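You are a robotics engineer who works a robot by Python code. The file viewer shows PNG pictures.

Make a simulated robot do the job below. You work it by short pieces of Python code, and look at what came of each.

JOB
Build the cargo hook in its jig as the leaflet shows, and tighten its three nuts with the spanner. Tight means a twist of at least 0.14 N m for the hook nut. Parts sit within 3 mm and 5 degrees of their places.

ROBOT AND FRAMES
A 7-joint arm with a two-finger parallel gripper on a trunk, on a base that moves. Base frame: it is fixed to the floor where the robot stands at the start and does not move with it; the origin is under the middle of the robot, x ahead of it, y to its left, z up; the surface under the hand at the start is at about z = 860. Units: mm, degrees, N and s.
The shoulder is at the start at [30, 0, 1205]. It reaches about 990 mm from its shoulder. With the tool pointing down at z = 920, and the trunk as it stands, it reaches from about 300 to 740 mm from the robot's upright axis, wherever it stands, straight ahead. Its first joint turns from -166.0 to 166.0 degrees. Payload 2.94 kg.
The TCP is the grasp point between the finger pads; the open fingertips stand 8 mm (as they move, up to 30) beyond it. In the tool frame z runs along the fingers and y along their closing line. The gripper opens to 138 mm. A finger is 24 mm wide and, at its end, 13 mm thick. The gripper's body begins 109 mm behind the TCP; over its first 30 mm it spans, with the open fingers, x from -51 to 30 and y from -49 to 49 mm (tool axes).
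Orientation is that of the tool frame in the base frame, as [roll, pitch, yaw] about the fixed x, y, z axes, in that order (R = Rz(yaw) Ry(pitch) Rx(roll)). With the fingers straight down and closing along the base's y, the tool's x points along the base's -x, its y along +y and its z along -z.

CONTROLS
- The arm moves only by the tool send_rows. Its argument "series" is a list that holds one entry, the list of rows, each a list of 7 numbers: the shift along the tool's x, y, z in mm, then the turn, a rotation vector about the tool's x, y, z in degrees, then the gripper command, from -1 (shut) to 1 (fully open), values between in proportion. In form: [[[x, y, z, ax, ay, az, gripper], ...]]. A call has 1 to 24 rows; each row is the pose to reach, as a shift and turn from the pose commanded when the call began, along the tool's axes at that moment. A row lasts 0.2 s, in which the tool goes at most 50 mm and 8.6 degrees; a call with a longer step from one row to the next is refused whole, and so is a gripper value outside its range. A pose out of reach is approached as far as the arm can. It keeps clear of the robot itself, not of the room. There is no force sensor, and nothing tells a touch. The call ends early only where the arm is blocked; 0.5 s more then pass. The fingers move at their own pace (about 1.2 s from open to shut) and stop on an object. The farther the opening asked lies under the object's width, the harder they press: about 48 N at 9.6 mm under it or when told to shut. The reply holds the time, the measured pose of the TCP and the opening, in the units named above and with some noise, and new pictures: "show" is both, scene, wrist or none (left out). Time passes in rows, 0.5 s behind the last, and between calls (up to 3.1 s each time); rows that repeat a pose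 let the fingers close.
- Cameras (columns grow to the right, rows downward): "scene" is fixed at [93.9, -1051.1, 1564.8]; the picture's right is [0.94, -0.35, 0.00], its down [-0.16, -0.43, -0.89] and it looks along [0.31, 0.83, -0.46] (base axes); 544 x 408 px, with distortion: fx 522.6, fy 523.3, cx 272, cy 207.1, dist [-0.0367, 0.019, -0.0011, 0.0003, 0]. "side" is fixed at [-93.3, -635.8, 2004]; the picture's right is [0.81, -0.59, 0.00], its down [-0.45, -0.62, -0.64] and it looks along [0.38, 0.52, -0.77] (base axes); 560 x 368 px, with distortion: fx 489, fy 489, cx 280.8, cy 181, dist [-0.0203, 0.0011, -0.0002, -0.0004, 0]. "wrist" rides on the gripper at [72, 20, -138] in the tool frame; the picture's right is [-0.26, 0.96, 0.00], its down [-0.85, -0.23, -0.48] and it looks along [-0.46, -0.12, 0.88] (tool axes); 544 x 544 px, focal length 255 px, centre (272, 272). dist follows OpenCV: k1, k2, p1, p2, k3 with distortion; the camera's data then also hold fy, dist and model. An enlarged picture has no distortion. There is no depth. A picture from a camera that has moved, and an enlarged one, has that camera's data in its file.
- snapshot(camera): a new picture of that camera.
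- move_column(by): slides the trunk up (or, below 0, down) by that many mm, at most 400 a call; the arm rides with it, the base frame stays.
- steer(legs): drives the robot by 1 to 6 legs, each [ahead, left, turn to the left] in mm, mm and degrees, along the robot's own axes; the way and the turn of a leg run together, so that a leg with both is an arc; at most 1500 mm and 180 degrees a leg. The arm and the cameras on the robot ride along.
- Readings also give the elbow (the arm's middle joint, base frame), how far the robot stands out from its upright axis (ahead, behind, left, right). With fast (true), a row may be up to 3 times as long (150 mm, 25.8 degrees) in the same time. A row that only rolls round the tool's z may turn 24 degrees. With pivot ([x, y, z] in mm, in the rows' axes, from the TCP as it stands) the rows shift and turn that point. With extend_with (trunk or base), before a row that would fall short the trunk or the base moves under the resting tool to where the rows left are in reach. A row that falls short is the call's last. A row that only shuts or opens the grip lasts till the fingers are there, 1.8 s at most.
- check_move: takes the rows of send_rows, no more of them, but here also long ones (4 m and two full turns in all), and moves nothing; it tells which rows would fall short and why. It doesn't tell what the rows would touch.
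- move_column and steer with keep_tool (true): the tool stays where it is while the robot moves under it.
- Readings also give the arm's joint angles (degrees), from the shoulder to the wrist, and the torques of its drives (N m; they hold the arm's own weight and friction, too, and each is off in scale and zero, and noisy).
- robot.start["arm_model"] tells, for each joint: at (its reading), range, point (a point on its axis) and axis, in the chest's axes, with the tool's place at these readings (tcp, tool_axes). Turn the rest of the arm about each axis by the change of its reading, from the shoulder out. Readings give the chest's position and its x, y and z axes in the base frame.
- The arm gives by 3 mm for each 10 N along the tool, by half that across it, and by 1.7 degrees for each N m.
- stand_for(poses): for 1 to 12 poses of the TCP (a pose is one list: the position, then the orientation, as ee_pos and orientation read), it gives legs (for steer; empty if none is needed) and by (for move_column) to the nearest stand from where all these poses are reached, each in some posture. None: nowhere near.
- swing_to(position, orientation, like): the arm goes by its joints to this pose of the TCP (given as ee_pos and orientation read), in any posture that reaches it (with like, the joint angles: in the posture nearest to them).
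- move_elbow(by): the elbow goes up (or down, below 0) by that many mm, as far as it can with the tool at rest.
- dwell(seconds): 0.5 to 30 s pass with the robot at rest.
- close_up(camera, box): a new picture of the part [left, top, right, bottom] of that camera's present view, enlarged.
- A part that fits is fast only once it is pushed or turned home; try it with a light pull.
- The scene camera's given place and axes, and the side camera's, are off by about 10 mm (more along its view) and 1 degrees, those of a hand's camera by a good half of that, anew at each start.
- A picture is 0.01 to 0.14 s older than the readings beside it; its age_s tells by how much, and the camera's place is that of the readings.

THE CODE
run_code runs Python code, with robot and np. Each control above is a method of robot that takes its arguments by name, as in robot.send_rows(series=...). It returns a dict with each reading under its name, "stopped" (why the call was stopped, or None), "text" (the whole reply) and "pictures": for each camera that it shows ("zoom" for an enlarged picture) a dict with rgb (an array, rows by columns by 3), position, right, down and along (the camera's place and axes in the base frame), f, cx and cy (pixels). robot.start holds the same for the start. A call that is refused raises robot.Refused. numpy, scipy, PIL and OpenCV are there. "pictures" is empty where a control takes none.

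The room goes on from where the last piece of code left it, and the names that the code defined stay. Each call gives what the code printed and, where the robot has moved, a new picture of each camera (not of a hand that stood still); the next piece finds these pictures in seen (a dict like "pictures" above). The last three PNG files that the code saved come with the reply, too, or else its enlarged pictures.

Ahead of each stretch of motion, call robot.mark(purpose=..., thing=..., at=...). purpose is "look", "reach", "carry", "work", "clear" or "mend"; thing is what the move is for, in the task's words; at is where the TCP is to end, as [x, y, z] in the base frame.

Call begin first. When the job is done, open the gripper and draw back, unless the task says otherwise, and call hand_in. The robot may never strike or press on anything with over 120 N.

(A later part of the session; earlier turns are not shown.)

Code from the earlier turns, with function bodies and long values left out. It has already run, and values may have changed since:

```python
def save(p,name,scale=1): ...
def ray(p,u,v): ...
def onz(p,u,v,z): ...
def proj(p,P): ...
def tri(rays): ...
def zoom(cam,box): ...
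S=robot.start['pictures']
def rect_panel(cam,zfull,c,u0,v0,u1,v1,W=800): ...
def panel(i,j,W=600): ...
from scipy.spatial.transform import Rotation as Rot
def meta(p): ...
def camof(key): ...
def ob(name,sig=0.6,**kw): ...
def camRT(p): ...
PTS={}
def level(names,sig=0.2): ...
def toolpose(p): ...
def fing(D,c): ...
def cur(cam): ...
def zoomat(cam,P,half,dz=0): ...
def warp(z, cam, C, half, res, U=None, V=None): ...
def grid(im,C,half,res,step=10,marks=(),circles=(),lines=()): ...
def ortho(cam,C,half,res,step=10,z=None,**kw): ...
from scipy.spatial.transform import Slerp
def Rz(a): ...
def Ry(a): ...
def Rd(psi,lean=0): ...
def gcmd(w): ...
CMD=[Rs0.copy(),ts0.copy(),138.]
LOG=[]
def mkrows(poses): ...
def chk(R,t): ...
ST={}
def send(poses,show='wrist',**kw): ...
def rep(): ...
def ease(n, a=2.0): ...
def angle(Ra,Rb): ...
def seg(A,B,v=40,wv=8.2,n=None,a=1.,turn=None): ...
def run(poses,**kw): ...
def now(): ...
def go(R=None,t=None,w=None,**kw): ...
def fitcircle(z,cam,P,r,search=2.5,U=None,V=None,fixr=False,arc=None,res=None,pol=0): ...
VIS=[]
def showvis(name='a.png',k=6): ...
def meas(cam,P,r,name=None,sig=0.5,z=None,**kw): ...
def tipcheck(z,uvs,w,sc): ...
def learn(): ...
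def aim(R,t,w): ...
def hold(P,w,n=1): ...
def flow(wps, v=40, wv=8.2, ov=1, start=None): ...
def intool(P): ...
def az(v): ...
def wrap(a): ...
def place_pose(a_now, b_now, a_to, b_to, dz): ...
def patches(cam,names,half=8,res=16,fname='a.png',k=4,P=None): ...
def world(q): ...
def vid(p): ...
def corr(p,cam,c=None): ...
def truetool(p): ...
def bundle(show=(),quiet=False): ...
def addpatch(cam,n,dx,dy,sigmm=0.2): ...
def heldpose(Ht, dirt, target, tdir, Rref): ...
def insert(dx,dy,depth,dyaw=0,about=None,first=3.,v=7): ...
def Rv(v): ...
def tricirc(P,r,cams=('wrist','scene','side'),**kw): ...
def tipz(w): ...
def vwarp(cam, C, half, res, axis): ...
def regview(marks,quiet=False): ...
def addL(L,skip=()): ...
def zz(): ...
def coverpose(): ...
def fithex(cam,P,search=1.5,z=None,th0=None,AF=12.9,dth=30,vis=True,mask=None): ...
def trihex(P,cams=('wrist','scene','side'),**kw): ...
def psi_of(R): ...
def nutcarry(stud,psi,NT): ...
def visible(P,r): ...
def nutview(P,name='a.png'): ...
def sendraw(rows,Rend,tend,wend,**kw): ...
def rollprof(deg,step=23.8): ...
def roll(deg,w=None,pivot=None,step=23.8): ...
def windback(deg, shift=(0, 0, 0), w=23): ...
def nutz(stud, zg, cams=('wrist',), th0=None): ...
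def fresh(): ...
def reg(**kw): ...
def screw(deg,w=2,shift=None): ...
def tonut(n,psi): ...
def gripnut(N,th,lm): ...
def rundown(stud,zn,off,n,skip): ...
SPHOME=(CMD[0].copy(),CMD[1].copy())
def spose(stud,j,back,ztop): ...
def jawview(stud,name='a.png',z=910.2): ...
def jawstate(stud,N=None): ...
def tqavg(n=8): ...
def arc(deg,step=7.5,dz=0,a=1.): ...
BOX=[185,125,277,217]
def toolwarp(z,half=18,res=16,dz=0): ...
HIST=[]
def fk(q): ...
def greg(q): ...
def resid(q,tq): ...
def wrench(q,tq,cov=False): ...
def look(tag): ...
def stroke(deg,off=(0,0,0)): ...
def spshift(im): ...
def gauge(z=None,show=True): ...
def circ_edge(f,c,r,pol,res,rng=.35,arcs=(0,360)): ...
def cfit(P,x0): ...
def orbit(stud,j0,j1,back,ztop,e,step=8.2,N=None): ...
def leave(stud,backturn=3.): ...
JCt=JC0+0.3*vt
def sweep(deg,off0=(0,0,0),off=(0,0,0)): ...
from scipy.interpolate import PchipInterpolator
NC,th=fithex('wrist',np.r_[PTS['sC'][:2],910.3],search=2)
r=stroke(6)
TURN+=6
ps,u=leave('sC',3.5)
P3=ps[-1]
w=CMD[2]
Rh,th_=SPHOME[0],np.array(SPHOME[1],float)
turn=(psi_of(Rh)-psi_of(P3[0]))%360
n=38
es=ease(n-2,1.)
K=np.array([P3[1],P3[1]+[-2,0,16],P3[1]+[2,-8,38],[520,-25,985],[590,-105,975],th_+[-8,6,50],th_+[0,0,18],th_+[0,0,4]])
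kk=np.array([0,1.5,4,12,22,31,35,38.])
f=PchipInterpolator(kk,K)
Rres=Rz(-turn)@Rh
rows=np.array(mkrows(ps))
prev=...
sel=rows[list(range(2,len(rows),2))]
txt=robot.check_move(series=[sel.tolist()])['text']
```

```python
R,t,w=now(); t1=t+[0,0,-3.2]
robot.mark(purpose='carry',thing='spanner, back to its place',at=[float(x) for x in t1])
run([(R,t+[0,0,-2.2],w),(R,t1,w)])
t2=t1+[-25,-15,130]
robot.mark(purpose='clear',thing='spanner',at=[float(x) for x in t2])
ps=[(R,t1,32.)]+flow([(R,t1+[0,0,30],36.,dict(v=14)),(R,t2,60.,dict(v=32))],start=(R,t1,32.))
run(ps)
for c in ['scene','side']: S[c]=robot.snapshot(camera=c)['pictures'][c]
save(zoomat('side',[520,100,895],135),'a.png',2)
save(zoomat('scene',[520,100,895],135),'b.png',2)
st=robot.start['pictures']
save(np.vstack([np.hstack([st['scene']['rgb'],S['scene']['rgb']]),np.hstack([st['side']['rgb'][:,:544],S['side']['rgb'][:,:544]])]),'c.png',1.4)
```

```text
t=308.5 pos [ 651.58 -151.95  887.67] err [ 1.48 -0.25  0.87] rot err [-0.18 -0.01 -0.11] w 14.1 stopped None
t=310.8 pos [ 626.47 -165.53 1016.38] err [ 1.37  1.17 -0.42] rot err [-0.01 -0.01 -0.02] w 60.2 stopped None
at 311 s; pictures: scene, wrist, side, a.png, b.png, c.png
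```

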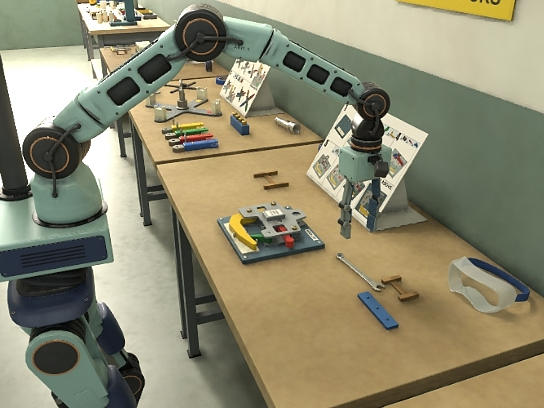

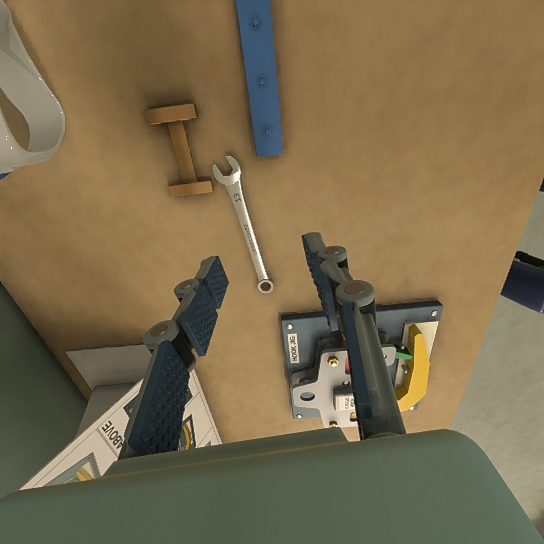

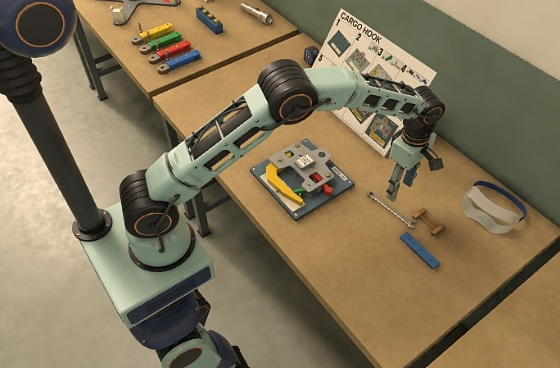

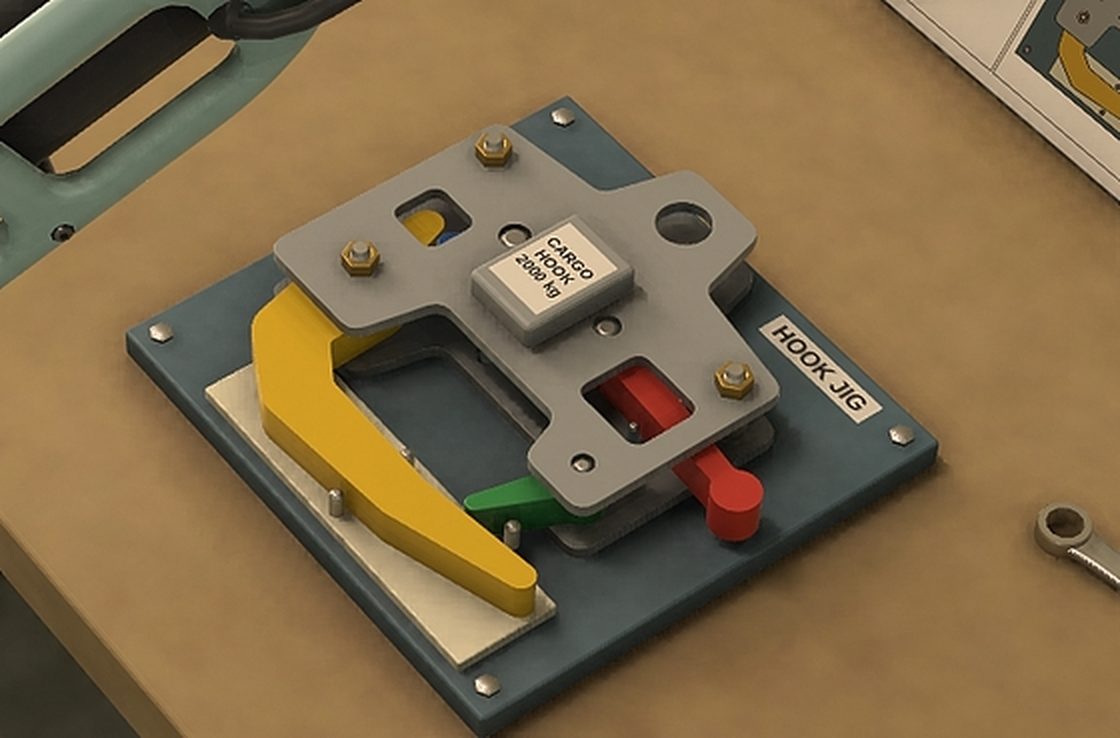

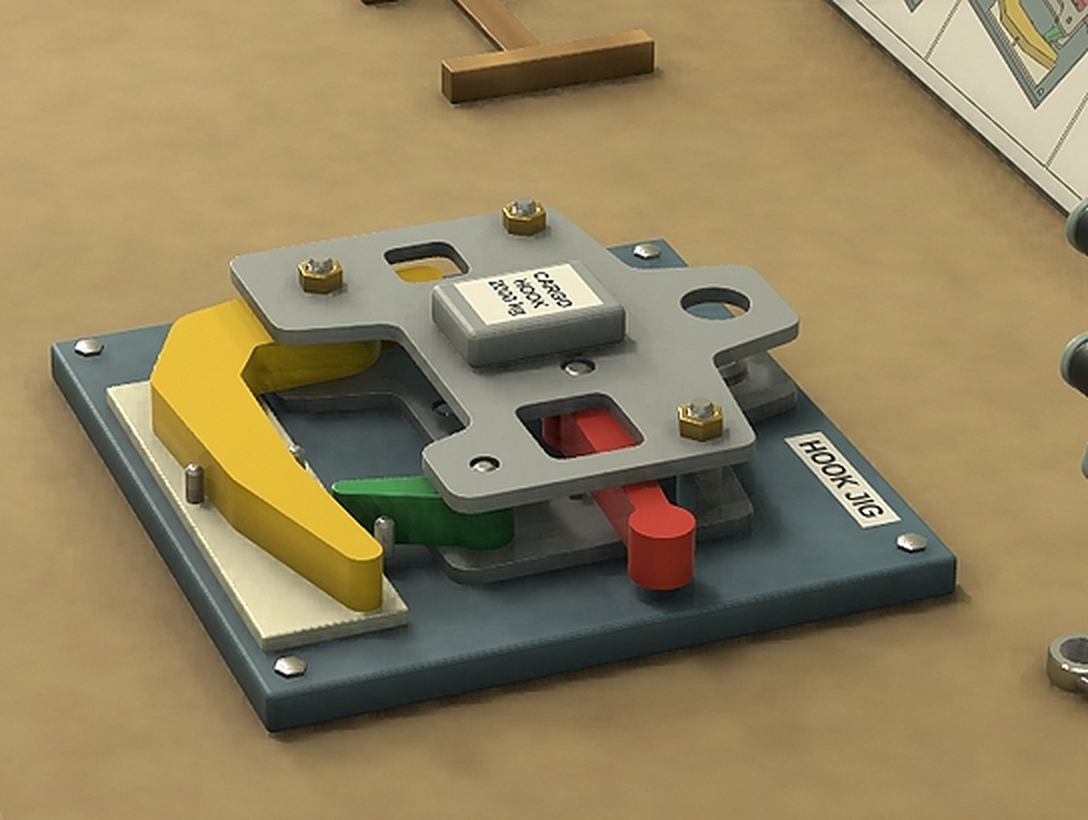

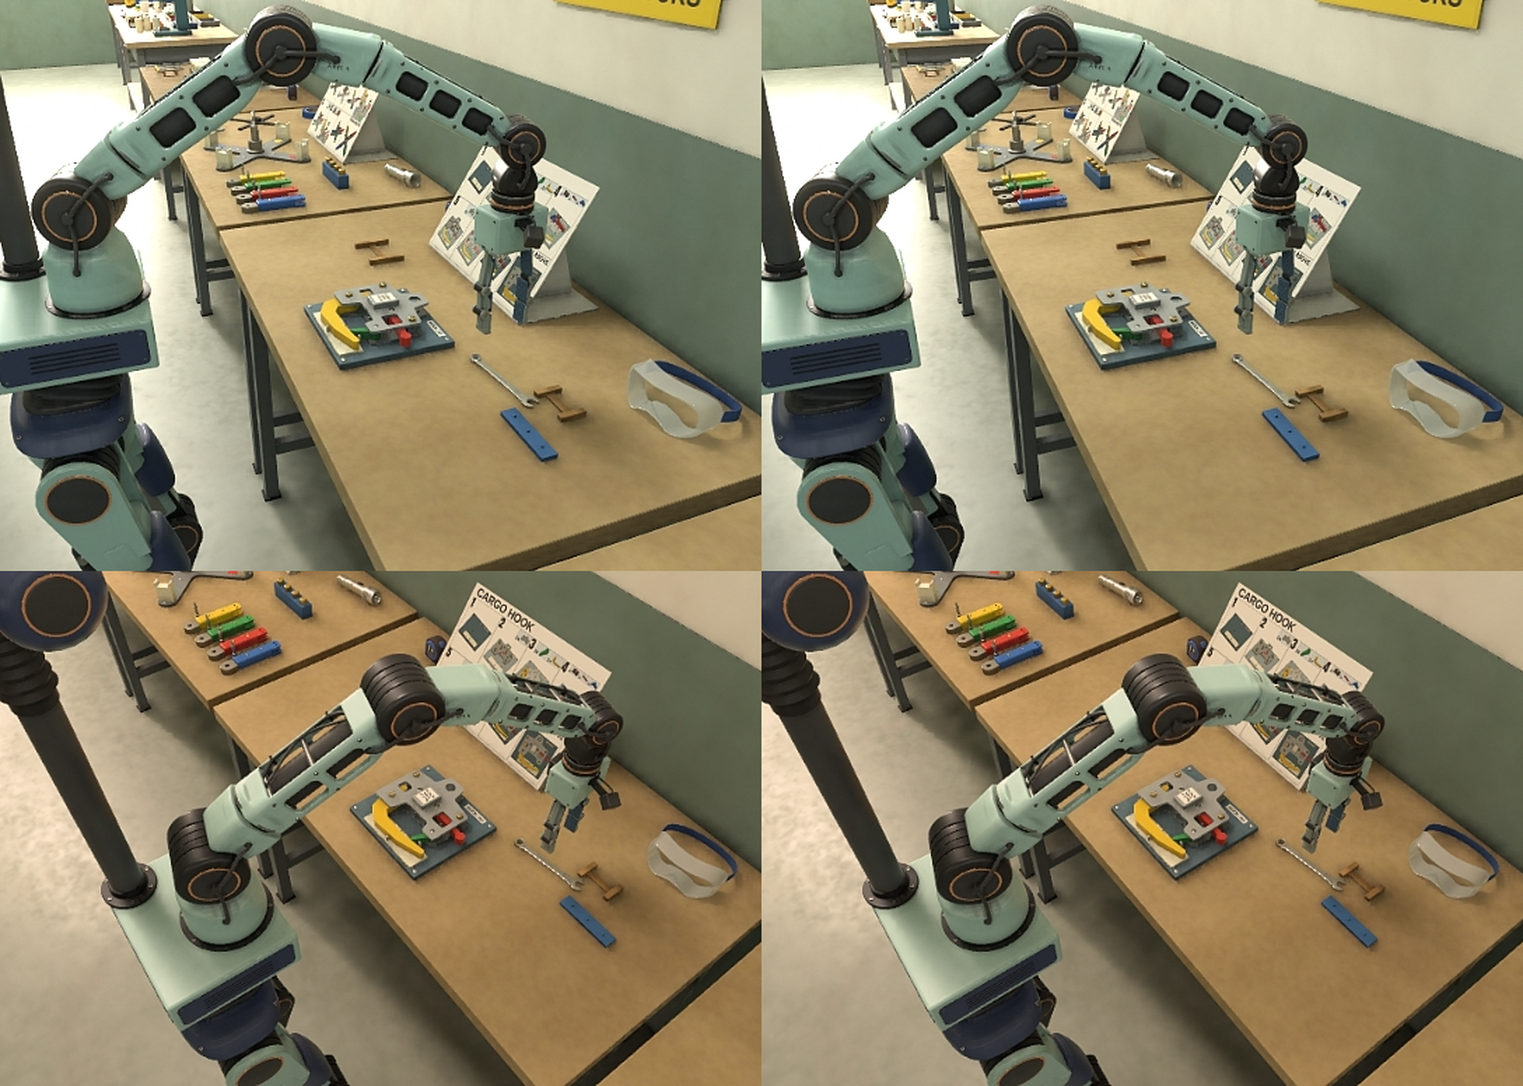

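```python
VIS.clear()
for s,t0 in [('sA',53.7),('sB',52.6),('sC',41.8)]:
    print(s,'expected angle',t0); nutz(s,909.7,('scene','side'),th0=t0)
VIS.clear()
marks=[PTS['gOut'],PTS['gIn'],PTS['gK']]
a=ortho('side',np.array([505,100,890.4]),130,4,20,marks=marks)
b=ortho('side',np.array([530,20,896.5]),50,6,10,circles=[(*PTS['knob'][:2],10)])
save(a,'a.png'); save(b,'b.png')
save(zoom('scene',[305,100,430,232]),'c.png',2.2)
print('ring now',meas('side',PTS['ring0'],7,search=6) if True else '', PTS['ring0'])
```

```text
sA expected angle 53.7
[('scene', np.float64(909.9), 'side', 0.69, 'th', np.float64(54.6)), ('side', np.float64(909.65), 'side', 0.55, 'th', np.float64(55.6))]
sB expected angle 52.6
[('scene', np.float64(909.74), 'side', 0.71, 'th', np.float64(53.2)), ('side', np.float64(909.7), 'side', 0.84, 'th', np.float64(55.9))]
sC expected angle 41.8
[('scene', np.float64(909.91), 'side', 0.55, 'th', np.float64(41.2)), ('side', np.float64(909.68), 'side', 0.56, 'th', np.float64(40.2))]
side None [638.67 -68.75 867.63] r 7.30 shift [0.95 0.16]
ring now [638.66906811 -68.74511124 867.63372992] [637.71644598 -68.90479285 867.63372992]
at 311 s; pictures: a.png, b.png, c.png
```

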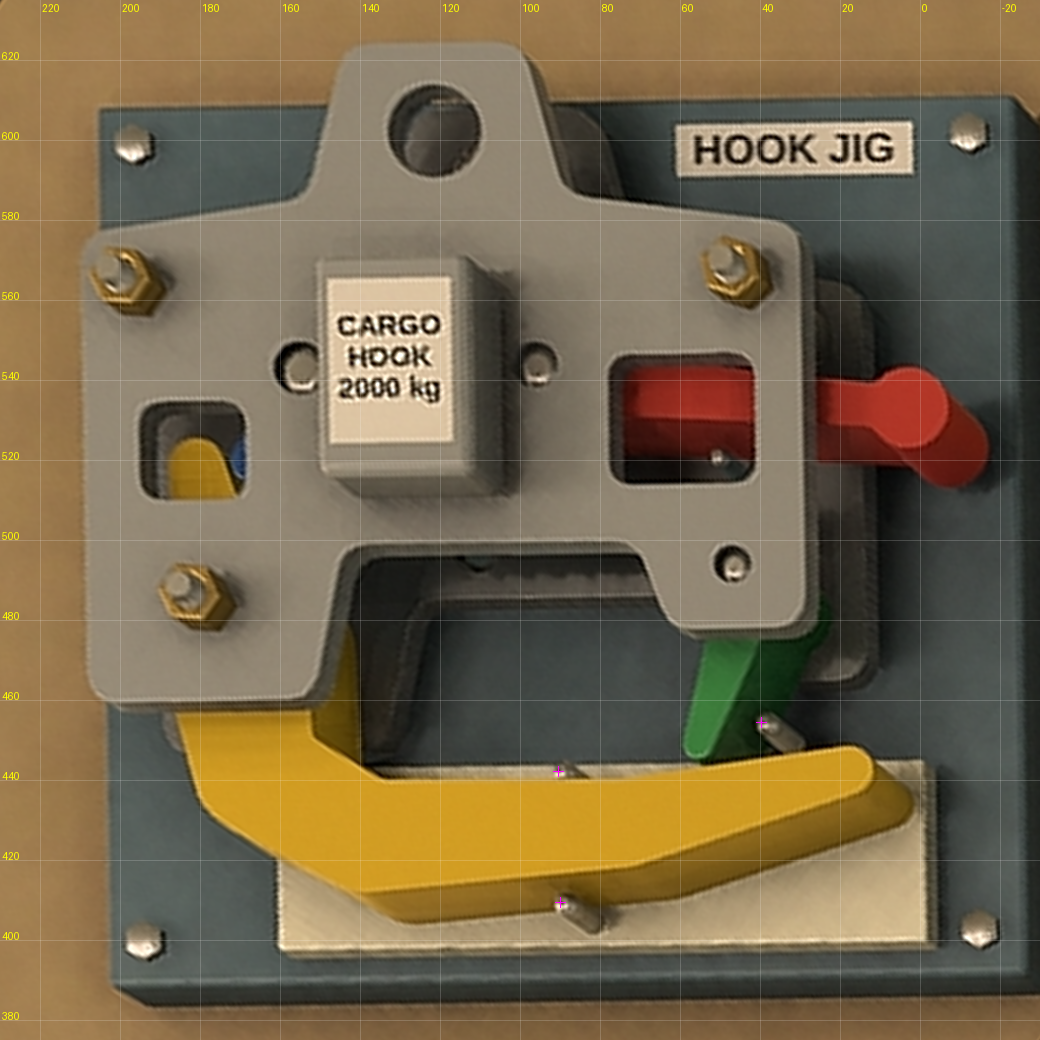

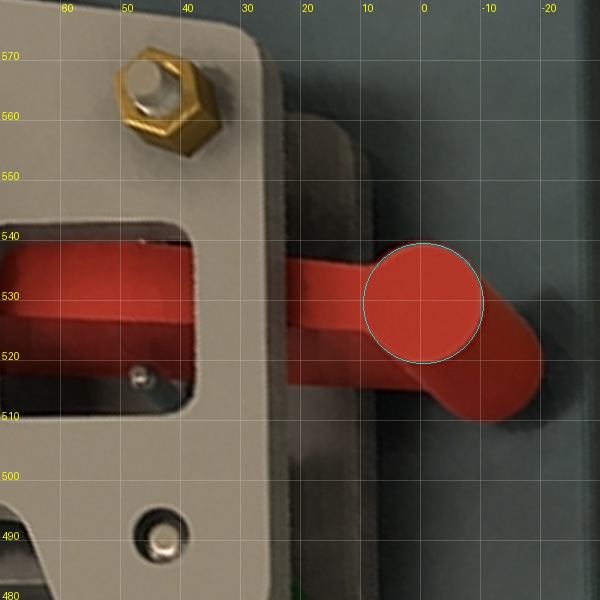

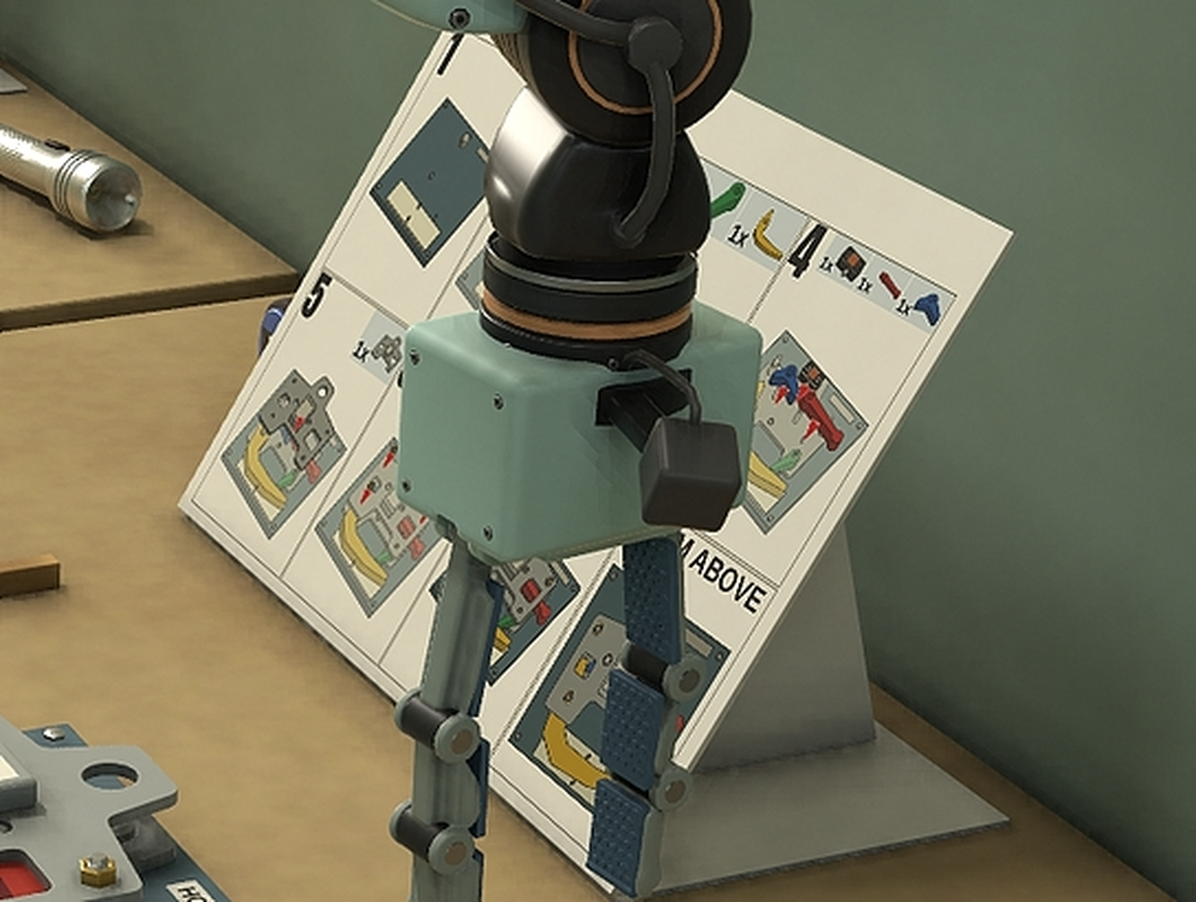

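Request:
hand_in()

```text
Handed in.
```

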